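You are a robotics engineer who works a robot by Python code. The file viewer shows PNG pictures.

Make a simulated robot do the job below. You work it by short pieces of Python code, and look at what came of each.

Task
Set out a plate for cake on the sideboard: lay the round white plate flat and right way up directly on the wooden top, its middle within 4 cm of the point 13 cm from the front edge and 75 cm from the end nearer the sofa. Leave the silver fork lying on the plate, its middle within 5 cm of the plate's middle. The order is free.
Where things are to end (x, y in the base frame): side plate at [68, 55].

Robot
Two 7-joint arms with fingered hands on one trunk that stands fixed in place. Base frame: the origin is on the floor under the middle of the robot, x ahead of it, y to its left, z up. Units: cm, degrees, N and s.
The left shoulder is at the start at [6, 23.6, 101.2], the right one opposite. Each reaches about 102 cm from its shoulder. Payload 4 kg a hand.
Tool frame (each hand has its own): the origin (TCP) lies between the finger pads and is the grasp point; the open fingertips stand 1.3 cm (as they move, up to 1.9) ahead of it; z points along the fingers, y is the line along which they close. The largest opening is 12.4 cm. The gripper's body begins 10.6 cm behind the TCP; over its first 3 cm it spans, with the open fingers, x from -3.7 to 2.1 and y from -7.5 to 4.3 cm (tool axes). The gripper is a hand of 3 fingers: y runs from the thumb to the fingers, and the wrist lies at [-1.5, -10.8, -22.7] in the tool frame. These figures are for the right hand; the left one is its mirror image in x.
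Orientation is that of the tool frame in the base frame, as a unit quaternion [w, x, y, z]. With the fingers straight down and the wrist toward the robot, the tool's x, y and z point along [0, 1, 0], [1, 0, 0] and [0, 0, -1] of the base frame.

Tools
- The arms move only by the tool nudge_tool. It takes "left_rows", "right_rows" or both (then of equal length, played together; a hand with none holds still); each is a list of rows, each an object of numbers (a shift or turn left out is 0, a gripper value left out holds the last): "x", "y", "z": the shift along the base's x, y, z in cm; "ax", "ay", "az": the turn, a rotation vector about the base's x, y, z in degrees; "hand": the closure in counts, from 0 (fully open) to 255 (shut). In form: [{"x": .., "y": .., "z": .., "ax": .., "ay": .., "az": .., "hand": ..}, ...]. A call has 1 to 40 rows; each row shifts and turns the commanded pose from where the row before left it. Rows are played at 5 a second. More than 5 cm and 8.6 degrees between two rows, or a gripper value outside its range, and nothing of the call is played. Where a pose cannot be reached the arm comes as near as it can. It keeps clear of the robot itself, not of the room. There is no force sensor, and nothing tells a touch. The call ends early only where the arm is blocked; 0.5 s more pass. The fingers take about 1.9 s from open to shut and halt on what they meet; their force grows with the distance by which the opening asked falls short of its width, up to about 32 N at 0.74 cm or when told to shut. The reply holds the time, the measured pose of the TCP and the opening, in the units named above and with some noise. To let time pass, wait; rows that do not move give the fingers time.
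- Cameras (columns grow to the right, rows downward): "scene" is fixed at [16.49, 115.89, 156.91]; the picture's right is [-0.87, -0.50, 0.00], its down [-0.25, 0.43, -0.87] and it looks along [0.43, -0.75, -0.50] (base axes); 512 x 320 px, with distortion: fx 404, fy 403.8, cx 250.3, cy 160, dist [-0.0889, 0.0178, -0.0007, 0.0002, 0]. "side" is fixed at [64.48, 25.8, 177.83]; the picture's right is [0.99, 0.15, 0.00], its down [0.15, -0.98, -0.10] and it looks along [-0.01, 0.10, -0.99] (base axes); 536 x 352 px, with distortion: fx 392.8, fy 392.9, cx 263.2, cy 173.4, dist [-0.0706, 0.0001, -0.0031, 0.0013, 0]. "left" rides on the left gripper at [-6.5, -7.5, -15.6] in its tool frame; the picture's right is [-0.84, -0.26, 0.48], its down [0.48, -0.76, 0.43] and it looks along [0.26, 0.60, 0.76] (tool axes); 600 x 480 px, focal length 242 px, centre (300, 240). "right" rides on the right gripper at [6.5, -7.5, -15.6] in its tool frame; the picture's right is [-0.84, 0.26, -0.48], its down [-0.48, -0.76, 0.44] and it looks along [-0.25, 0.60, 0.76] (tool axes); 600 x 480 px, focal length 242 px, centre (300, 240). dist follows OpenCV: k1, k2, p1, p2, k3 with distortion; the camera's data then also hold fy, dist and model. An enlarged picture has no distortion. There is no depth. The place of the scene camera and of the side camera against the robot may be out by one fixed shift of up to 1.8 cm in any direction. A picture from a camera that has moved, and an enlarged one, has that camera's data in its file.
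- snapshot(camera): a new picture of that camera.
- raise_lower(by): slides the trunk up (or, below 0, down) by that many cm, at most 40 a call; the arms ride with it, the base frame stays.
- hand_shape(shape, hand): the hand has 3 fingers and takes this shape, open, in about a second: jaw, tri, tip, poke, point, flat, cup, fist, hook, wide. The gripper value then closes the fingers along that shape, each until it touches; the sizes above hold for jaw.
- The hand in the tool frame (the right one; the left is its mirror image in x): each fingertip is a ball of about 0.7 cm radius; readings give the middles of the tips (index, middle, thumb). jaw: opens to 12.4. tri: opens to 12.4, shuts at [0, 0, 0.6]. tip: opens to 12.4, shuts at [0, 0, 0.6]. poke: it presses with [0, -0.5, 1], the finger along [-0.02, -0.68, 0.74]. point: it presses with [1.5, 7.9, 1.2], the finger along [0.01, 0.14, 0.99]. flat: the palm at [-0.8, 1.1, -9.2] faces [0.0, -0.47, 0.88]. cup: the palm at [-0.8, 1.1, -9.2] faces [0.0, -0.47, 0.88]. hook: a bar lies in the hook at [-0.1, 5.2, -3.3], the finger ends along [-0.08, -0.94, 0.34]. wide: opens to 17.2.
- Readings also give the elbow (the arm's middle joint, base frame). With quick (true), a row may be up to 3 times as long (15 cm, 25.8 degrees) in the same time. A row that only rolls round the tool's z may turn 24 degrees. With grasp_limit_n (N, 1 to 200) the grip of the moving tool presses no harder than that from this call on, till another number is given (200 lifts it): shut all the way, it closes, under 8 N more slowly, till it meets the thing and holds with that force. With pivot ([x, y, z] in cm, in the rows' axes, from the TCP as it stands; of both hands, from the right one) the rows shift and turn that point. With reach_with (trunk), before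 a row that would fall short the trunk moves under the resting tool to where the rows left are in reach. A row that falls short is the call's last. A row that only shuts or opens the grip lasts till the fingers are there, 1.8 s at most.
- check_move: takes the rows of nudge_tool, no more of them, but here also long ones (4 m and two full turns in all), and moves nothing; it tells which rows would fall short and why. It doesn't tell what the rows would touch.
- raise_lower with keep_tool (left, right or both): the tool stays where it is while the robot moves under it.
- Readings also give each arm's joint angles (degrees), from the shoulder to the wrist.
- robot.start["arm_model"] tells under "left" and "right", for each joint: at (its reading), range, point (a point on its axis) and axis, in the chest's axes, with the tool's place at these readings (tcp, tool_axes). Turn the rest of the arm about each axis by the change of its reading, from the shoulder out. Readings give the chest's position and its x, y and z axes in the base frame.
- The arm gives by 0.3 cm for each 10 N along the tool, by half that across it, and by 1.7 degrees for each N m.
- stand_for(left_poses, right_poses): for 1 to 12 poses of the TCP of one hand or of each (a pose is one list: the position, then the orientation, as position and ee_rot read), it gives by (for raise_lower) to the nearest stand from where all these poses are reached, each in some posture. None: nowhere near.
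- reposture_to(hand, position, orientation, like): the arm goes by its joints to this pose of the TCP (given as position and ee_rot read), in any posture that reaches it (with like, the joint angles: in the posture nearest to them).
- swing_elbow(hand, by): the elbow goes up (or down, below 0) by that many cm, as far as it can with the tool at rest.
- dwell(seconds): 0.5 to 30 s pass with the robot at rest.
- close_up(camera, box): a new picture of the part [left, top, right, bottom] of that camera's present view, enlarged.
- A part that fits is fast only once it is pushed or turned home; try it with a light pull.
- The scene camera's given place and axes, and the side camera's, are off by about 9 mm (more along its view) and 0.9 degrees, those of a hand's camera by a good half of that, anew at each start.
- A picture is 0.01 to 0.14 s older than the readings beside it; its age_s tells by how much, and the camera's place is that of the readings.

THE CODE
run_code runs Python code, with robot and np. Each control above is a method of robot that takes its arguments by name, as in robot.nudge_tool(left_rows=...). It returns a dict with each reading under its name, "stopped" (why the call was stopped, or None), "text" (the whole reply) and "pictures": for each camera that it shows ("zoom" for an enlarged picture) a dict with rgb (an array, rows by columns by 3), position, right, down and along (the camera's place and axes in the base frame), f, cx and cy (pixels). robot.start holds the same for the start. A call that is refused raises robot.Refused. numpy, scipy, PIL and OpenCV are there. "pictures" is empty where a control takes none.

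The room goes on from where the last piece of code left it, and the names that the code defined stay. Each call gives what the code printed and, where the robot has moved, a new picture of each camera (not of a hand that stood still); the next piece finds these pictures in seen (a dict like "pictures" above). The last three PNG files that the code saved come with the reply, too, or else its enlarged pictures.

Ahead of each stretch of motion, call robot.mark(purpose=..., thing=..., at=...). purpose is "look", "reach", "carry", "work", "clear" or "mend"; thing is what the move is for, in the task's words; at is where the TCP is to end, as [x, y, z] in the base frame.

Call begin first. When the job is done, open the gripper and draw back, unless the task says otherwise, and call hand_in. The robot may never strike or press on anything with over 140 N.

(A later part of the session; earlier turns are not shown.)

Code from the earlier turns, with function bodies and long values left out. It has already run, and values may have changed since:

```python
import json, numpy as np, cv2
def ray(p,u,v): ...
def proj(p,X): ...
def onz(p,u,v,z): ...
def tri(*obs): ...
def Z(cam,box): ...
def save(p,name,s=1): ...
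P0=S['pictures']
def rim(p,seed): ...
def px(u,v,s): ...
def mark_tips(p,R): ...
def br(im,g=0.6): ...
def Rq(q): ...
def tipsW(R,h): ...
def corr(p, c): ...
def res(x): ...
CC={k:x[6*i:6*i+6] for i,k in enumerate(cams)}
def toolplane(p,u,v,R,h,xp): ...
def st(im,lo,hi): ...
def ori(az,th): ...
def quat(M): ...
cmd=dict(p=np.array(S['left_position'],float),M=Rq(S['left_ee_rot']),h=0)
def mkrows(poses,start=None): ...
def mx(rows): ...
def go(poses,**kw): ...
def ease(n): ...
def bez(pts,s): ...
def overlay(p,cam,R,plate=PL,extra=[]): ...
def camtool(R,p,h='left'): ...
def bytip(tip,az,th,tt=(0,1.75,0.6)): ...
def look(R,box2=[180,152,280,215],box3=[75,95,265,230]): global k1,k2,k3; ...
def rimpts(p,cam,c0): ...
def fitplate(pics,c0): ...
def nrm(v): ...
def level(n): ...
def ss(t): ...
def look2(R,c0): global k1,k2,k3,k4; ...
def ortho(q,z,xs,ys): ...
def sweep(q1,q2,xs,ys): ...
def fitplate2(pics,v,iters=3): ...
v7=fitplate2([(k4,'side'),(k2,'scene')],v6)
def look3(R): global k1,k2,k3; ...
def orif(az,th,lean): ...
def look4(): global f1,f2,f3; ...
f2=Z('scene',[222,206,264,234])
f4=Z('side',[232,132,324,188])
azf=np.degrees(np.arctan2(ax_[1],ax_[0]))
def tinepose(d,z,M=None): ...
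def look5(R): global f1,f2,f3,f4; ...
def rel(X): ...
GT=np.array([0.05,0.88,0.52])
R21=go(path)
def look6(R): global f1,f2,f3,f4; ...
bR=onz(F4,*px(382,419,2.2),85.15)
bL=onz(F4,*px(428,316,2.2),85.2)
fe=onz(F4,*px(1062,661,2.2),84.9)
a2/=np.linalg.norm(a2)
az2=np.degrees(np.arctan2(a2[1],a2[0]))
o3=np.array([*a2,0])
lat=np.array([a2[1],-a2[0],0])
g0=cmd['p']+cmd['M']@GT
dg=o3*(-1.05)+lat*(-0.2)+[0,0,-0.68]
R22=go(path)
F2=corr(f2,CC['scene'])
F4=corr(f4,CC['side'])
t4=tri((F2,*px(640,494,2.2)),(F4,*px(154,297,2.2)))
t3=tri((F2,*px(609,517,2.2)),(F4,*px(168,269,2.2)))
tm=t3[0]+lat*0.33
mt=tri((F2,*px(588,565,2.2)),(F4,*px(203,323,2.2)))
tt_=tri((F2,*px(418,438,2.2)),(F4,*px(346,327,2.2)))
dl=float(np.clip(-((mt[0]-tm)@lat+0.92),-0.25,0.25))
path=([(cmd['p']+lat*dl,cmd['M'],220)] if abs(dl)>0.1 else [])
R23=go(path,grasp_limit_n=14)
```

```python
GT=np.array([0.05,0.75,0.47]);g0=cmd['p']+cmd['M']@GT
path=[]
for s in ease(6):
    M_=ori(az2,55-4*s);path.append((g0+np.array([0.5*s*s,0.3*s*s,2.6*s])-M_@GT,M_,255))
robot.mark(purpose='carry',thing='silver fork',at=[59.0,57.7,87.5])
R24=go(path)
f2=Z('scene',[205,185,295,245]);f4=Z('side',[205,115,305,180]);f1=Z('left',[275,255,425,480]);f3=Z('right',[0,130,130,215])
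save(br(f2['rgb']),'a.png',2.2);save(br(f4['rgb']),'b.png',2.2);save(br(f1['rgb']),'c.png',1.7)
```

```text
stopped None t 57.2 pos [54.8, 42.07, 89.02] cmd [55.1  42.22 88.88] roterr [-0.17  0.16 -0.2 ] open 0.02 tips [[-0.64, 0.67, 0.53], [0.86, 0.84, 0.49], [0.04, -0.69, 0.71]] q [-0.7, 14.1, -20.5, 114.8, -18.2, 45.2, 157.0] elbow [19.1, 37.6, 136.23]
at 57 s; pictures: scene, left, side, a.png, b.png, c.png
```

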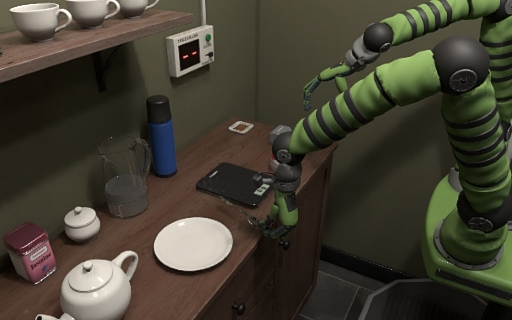

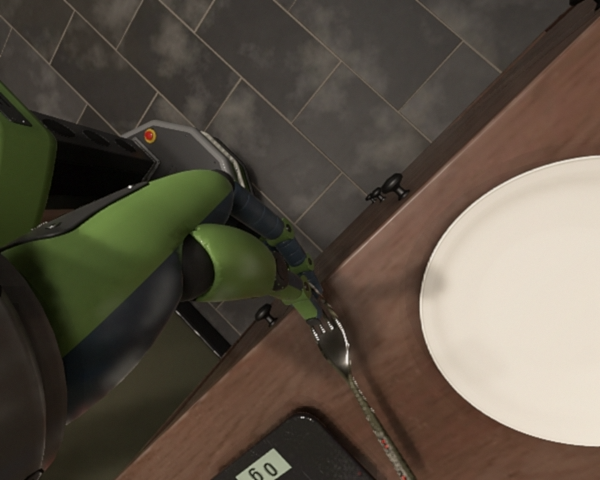

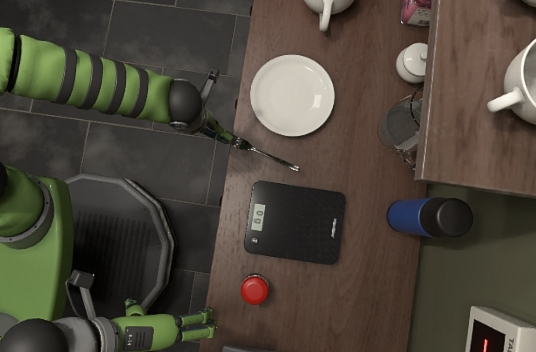

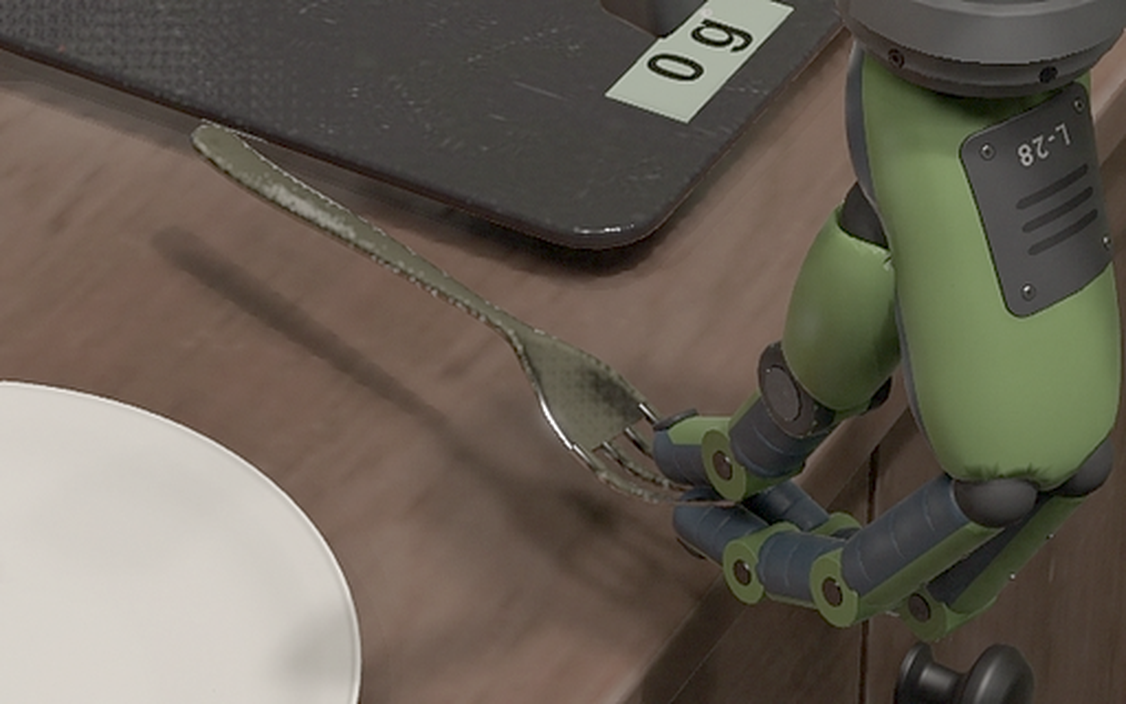

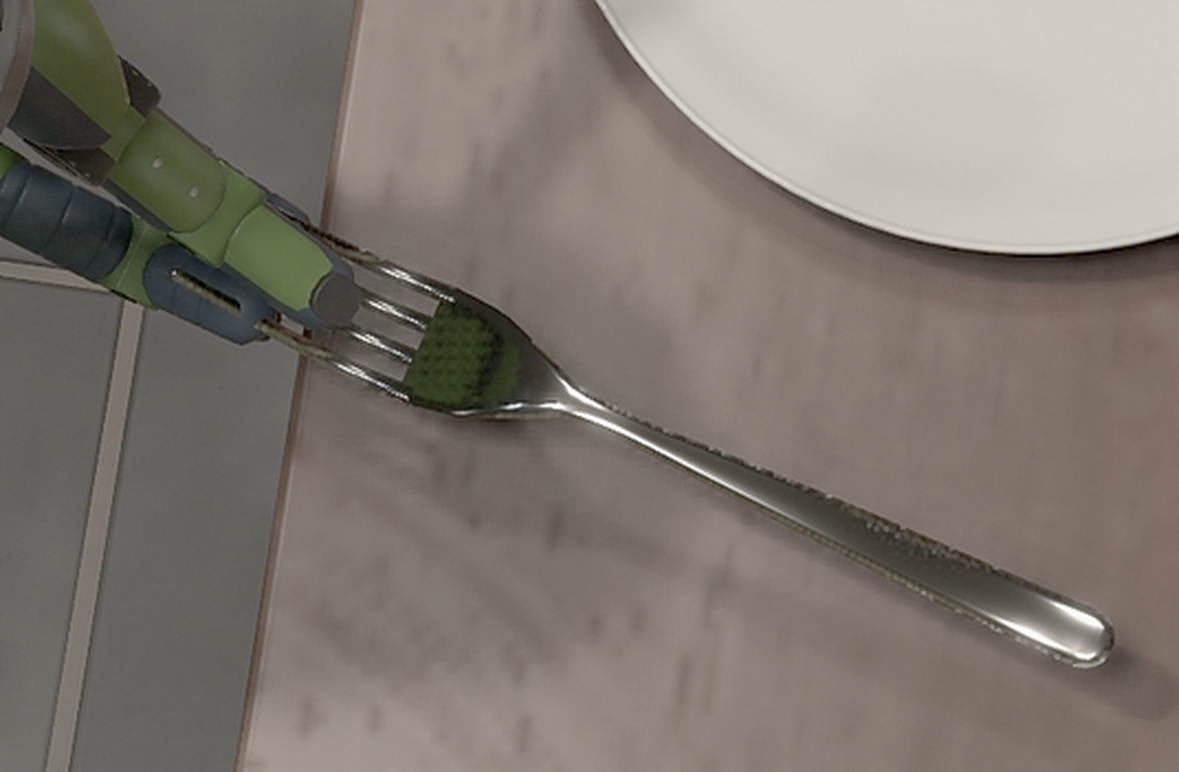

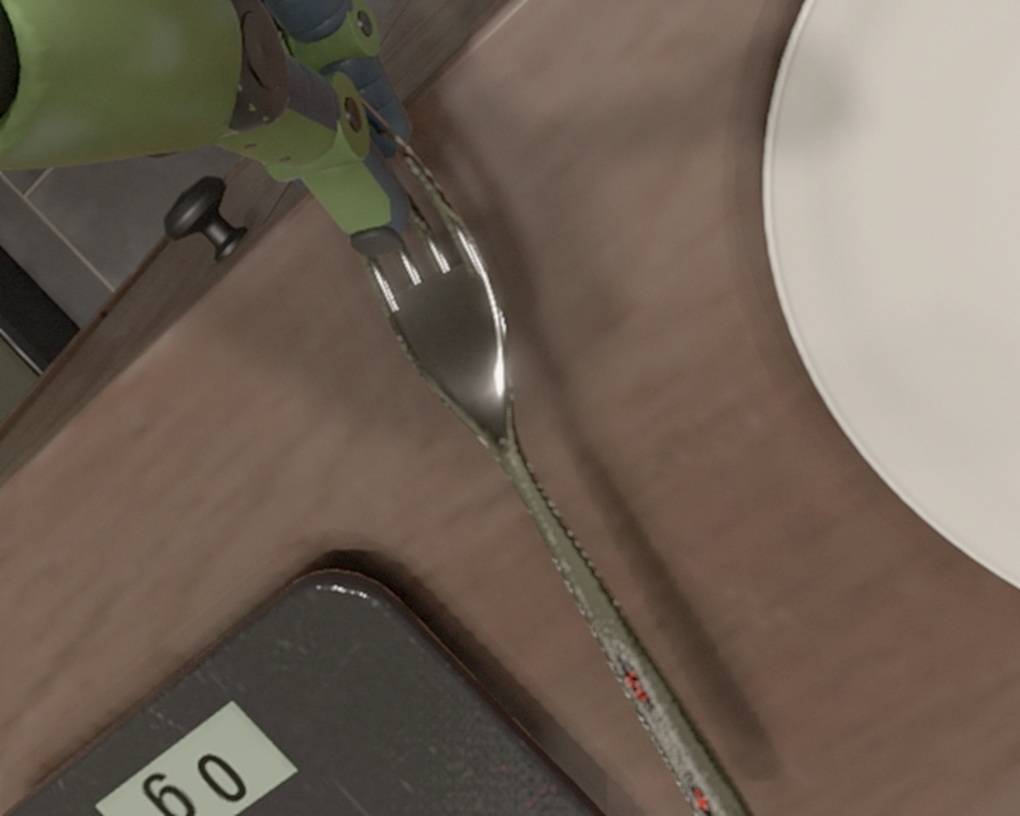

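```python
F2=corr(f2,CC['scene']);F4=corr(f4,CC['side'])
fe,e=tri((F2,*px(196,133,2.2)),(F4,*px(1112,648,2.2)));bL=tri((F2,*px(577,448,2.2)),(F4,*px(452,298,2.2)));bR=tri((F2,*px(645,407,2.2)),(F4,*px(410,399,2.2)))
bm=(bL[0]+bR[0])/2;print(fe,e,bL,bR)
a3=(bm-fe)[:2];L=np.linalg.norm(a3);a3/=L;az3=np.degrees(np.arctan2(a3[1],a3[0]));pitch=np.degrees(np.arctan2((bm[2]-fe[2])-0.25,L));print(az3,L,'handle-down pitch',pitch)
o3=np.array([*a3,0]);g0=cmd['p']+cmd['M']@GT;th_e=51+(2.0-pitch)
ge=np.array([68.39,54.95,0])+o3*10.8+[0.07,0.15,87.05];print(g0,ge,th_e)
assert abs(th_e-53)<6
path=[]
for s in ease(14):
    M_=ori(az2,51+(th_e-51)*ss((s-0.6)/0.4));g=bez([g0,g0+[1,2,1.6],ge+[-0.4,-0.8,3.2],ge],s);path.append((g-M_@GT,M_,255))
robot.mark(purpose='carry',thing='silver fork',at=[float(v) for v in path[-1][0].round(1)])
R25=go(path)
def look7():
    global f1,f2,f4
    f2=Z('scene',[150,212,262,282]);f4=Z('side',[225,48,345,140]);f1=Z('left',[200,230,500,480])
    save(br(f2['rgb'],.8),'a.png',2.2);save(br(f4['rgb'],.8),'b.png',2.2);save(br(f1['rgb'],.9),'c.png',1.7)
look7()
```

```text
[72.45 37.11 88.72] [0.02, 0.02] (array([58.64, 42.21, 88.05]), [0.03, 0.03]) (array([58.08, 40.08, 87.98]), [0.07, 0.07])
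164.02062896944543 14.653705062434518 handle-down pitch -3.7139212589815265
[54.81 42.25 88.04] [58.08 58.07 87.05] 56.71392125898153
stopped None t 60.3 pos [58.17, 57.8, 88.03] cmd [58.45 58.02 87.85] roterr [ 0.21 -0.09 -0.23] open 0.1 tips [[-0.92, 0.66, 0.58], [1.0, 0.72, 0.54], [-0.02, -0.77, 0.69]] q [14.3, 25.7, -21.1, 90.2, -12.5, 57.4, 137.7] elbow [25.62, 41.43, 131.45]
at 60 s; pictures: scene, left, side, a.png, b.png, c.png
```

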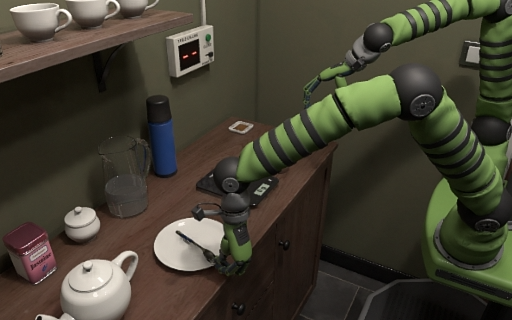

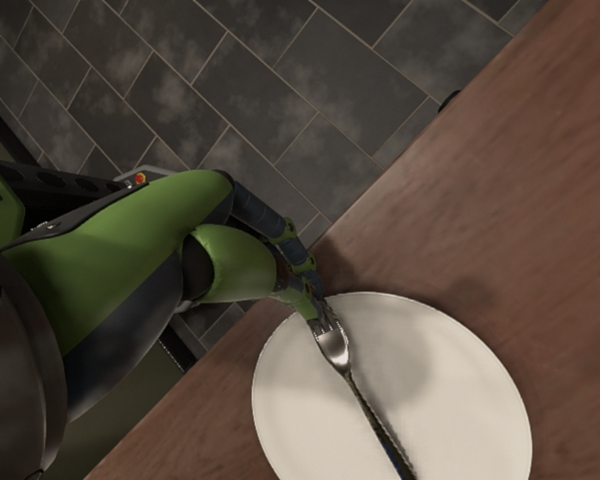

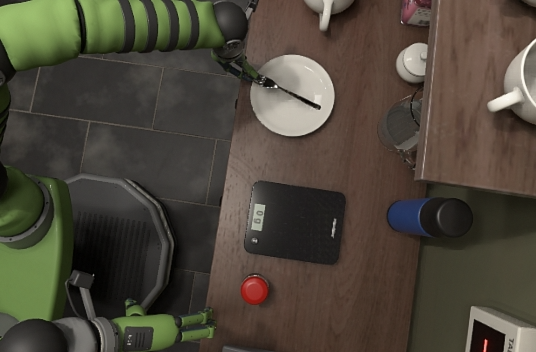

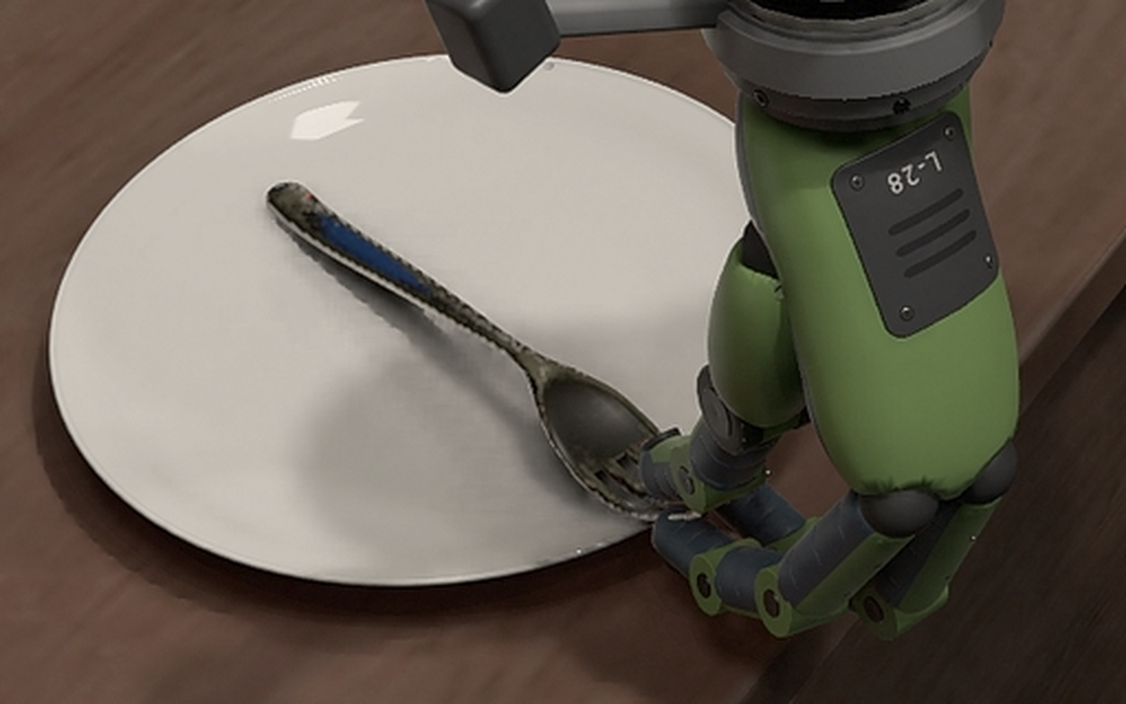

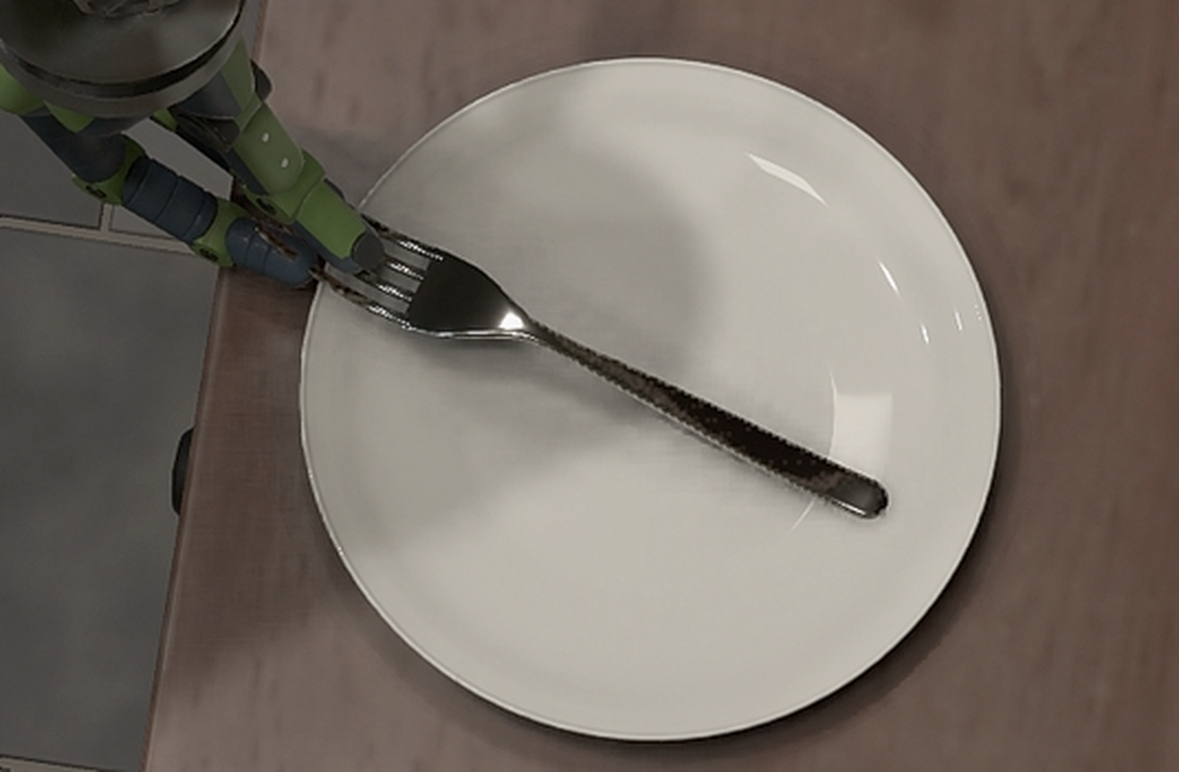

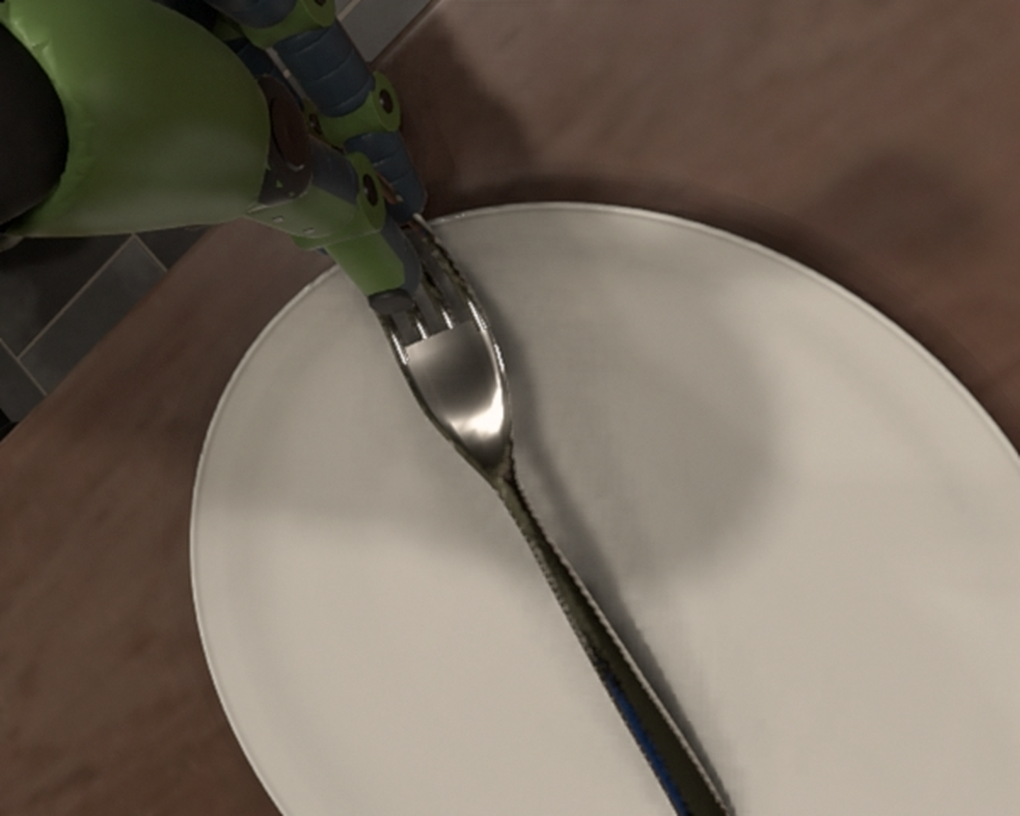

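```python
p1=cmd['p'].copy();M1=cmd['M'].copy();u=o3*0.88+[0,0,0.47]
path=[(p1,M1,205)]
for s in ease(12):
    P_=bez([p1,p1+u*7,p1+o3*9+[0,0,7],p1+o3*12+[0,0,13]],s)
    path.append((P_,M1,205-205*ss((s-0.25)/0.75)))
print(mx(mkrows(path)),robot.check_move(left_rows=mkrows(path))['text'])
robot.mark(purpose='clear',thing='silver fork',at=[float(v) for v in path[-1][0].round(1)])
R26=go(path)
f2=Z('scene',[145,208,257,278]);f4=Z('side',[225,48,345,140])
save(br(f2['rgb'],.8),'a.png',2.2);save(br(f4['rgb'],.8),'b.png',2.2)
vf=fitplate2([(f4,'side'),(f2,'scene')],v7)
save(np.hstack([P0['scene']['rgb'],robot.snapshot(camera='scene')['pictures']['scene']['rgb']]),'c.png',1.5)
```

```text
(np.float64(2.181533460664768), np.float64(0.0)) every row is in reach
left fingertips at the last pose, as now bent (base frame): [[46.6, 62.1, 100.1], [46.1, 60.2, 100.1], [47.7, 60.8, 100.8]]
stopped None t 64.5 pos [46.66, 61.19, 100.94] cmd [ 46.91  61.32 100.85] roterr [-0.23  0.3  -0.29] open 11.97 tips [[-0.81, 6.83, 0.51], [0.88, 6.92, 0.55], [0.0, -6.88, 0.24]] q [13.5, 6.6, -24.3, 94.8, -17.2, 70.1, 131.7] elbow [13.22, 40.34, 136.76]
plate [68.36 54.98 87.01] lean [-0.14 -0.04] res 0.055 [80, 87]
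at 64 s; pictures: scene, left, side, a.png, b.png, c.png
```

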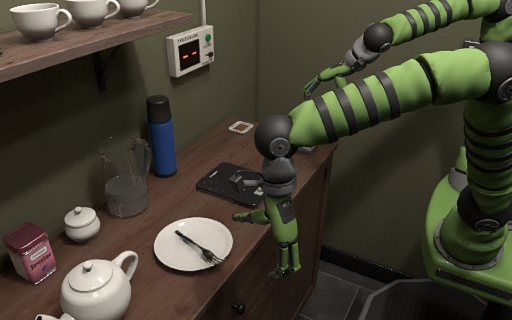

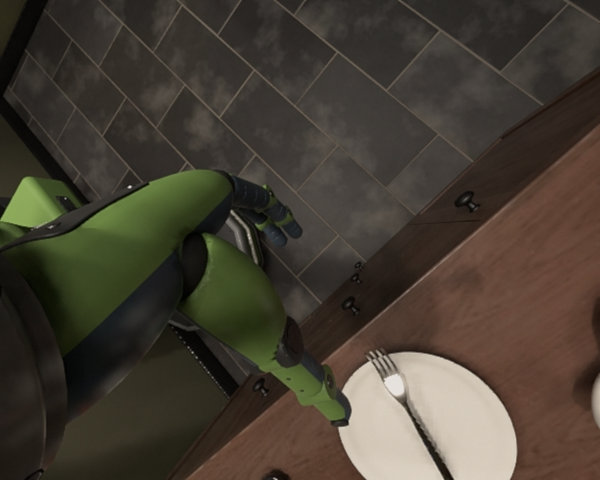

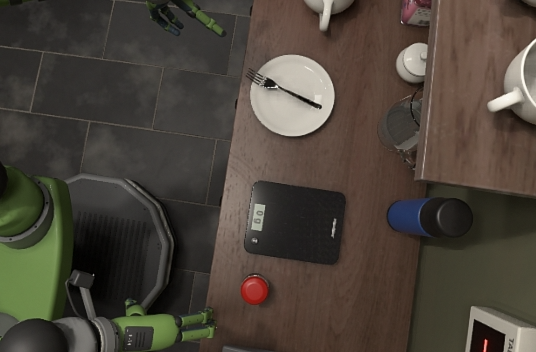

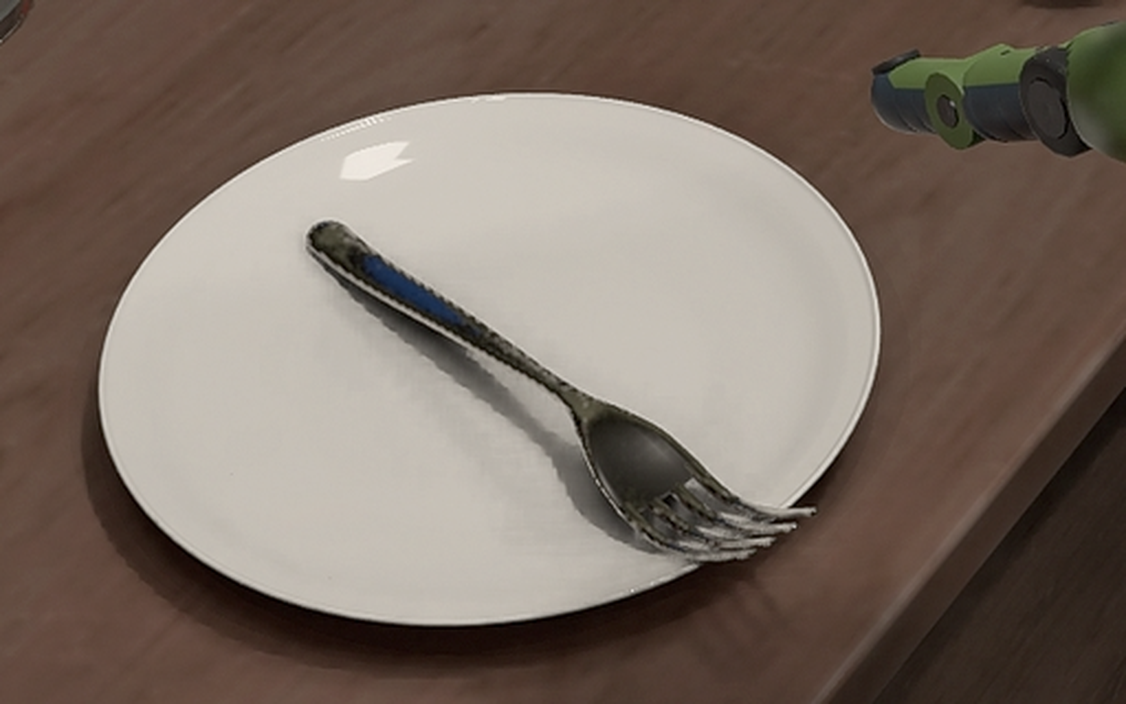

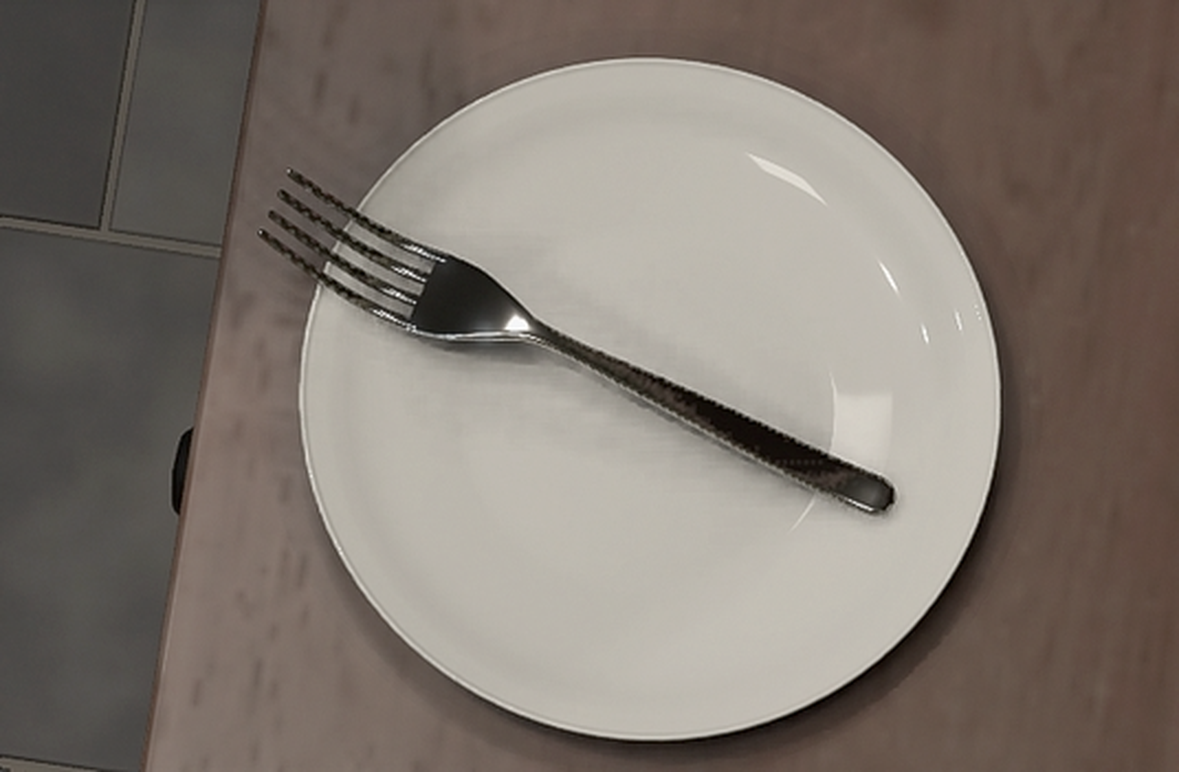

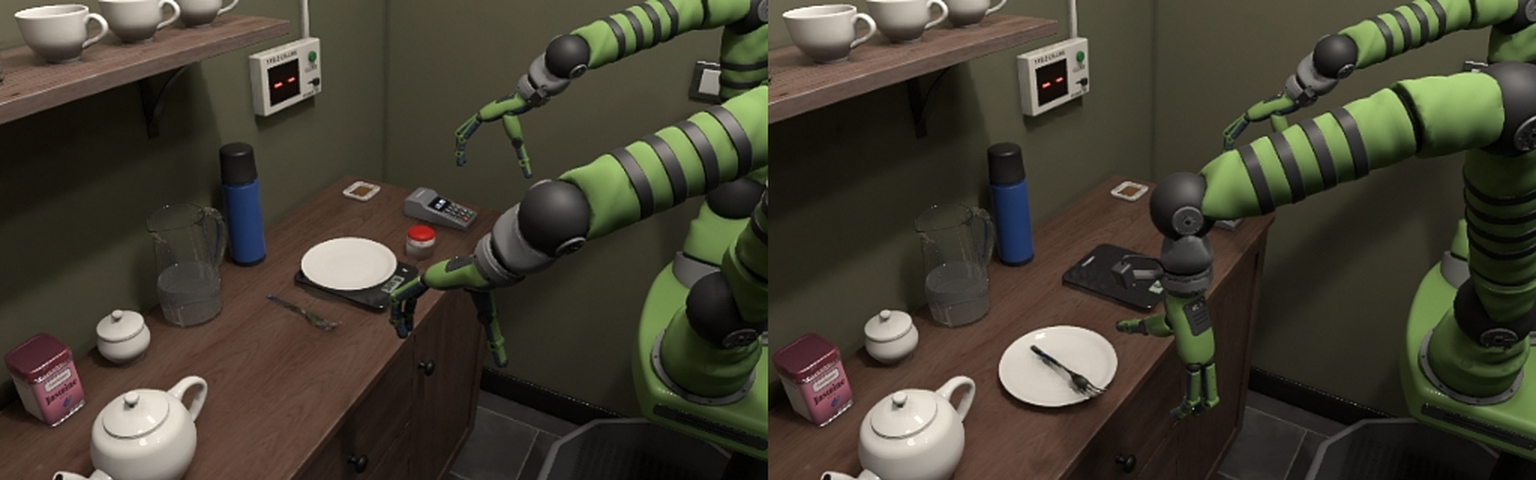

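```python
F2=corr(f2,CC['scene']);F4=corr(f4,CC['side'])
e_=tri((F2,*px(314,229,2.2)),(F4,*px(894,502,2.2)));ta=tri((F2,*px(756,551,2.2)),(F4,*px(288,171,2.2)));tb=tri((F2,*px(816,511,2.2)),(F4,*px(259,232,2.2)))
mid=(e_[0]+(ta[0]+tb[0])/2)/2;print(e_,ta,tb,'fork middle',mid,'off plate middle',np.linalg.norm((mid-vf[:3])[:2]),'plate off target',np.linalg.norm(vf[:2]-[68,55]))
n4=Z('side',[225,48,345,140]);print('change',np.abs(cv2.GaussianBlur(n4['rgb'].astype(float),(0,0),2)-cv2.GaussianBlur(f4['rgb'].astype(float),(0,0),2)).max())
save(np.hstack([P0['side']['rgb'],robot.snapshot(camera='side')['pictures']['side']['rgb']]),'a.png',1.4)
```

```text
(array([75.9 , 53.12, 86.  ]), [0.09, 0.09]) (array([57.35, 59.33, 88.72]), [0.11, 0.11]) (array([56.82, 57.47, 88.68]), [0.08, 0.08]) fork middle [66.49 55.76 87.35] off plate middle 2.0288800771856303 plate off target 0.3624547461055632
change 1.2613594553041096
at 64 s; pictures: a.png
```

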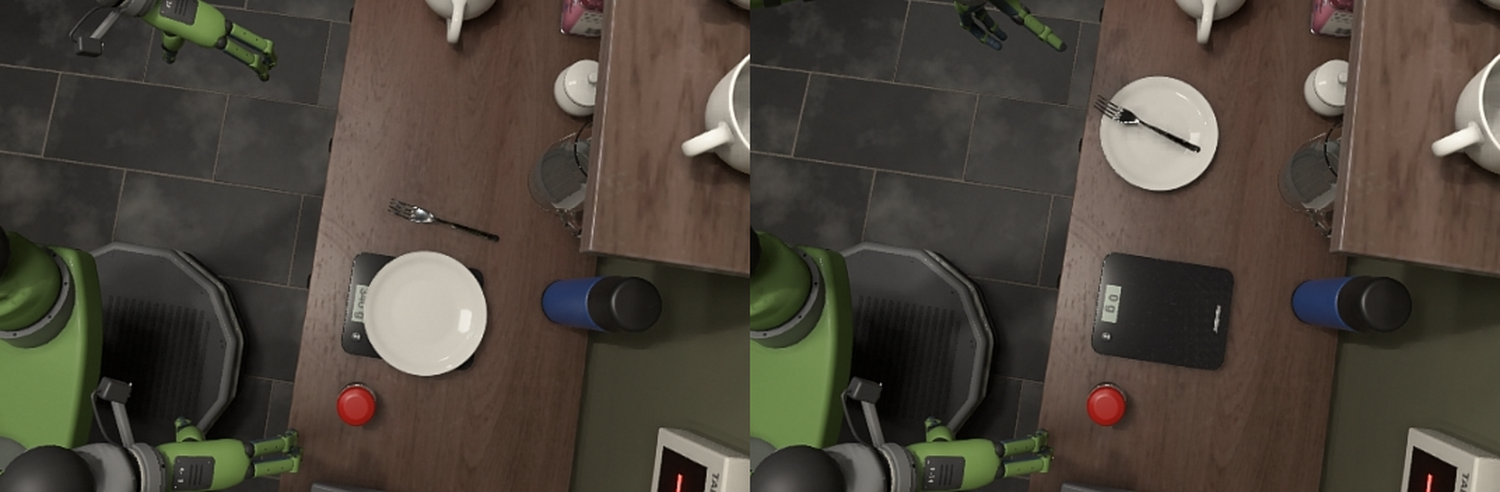

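Request:
hand_in()

```text
Handed in.
```

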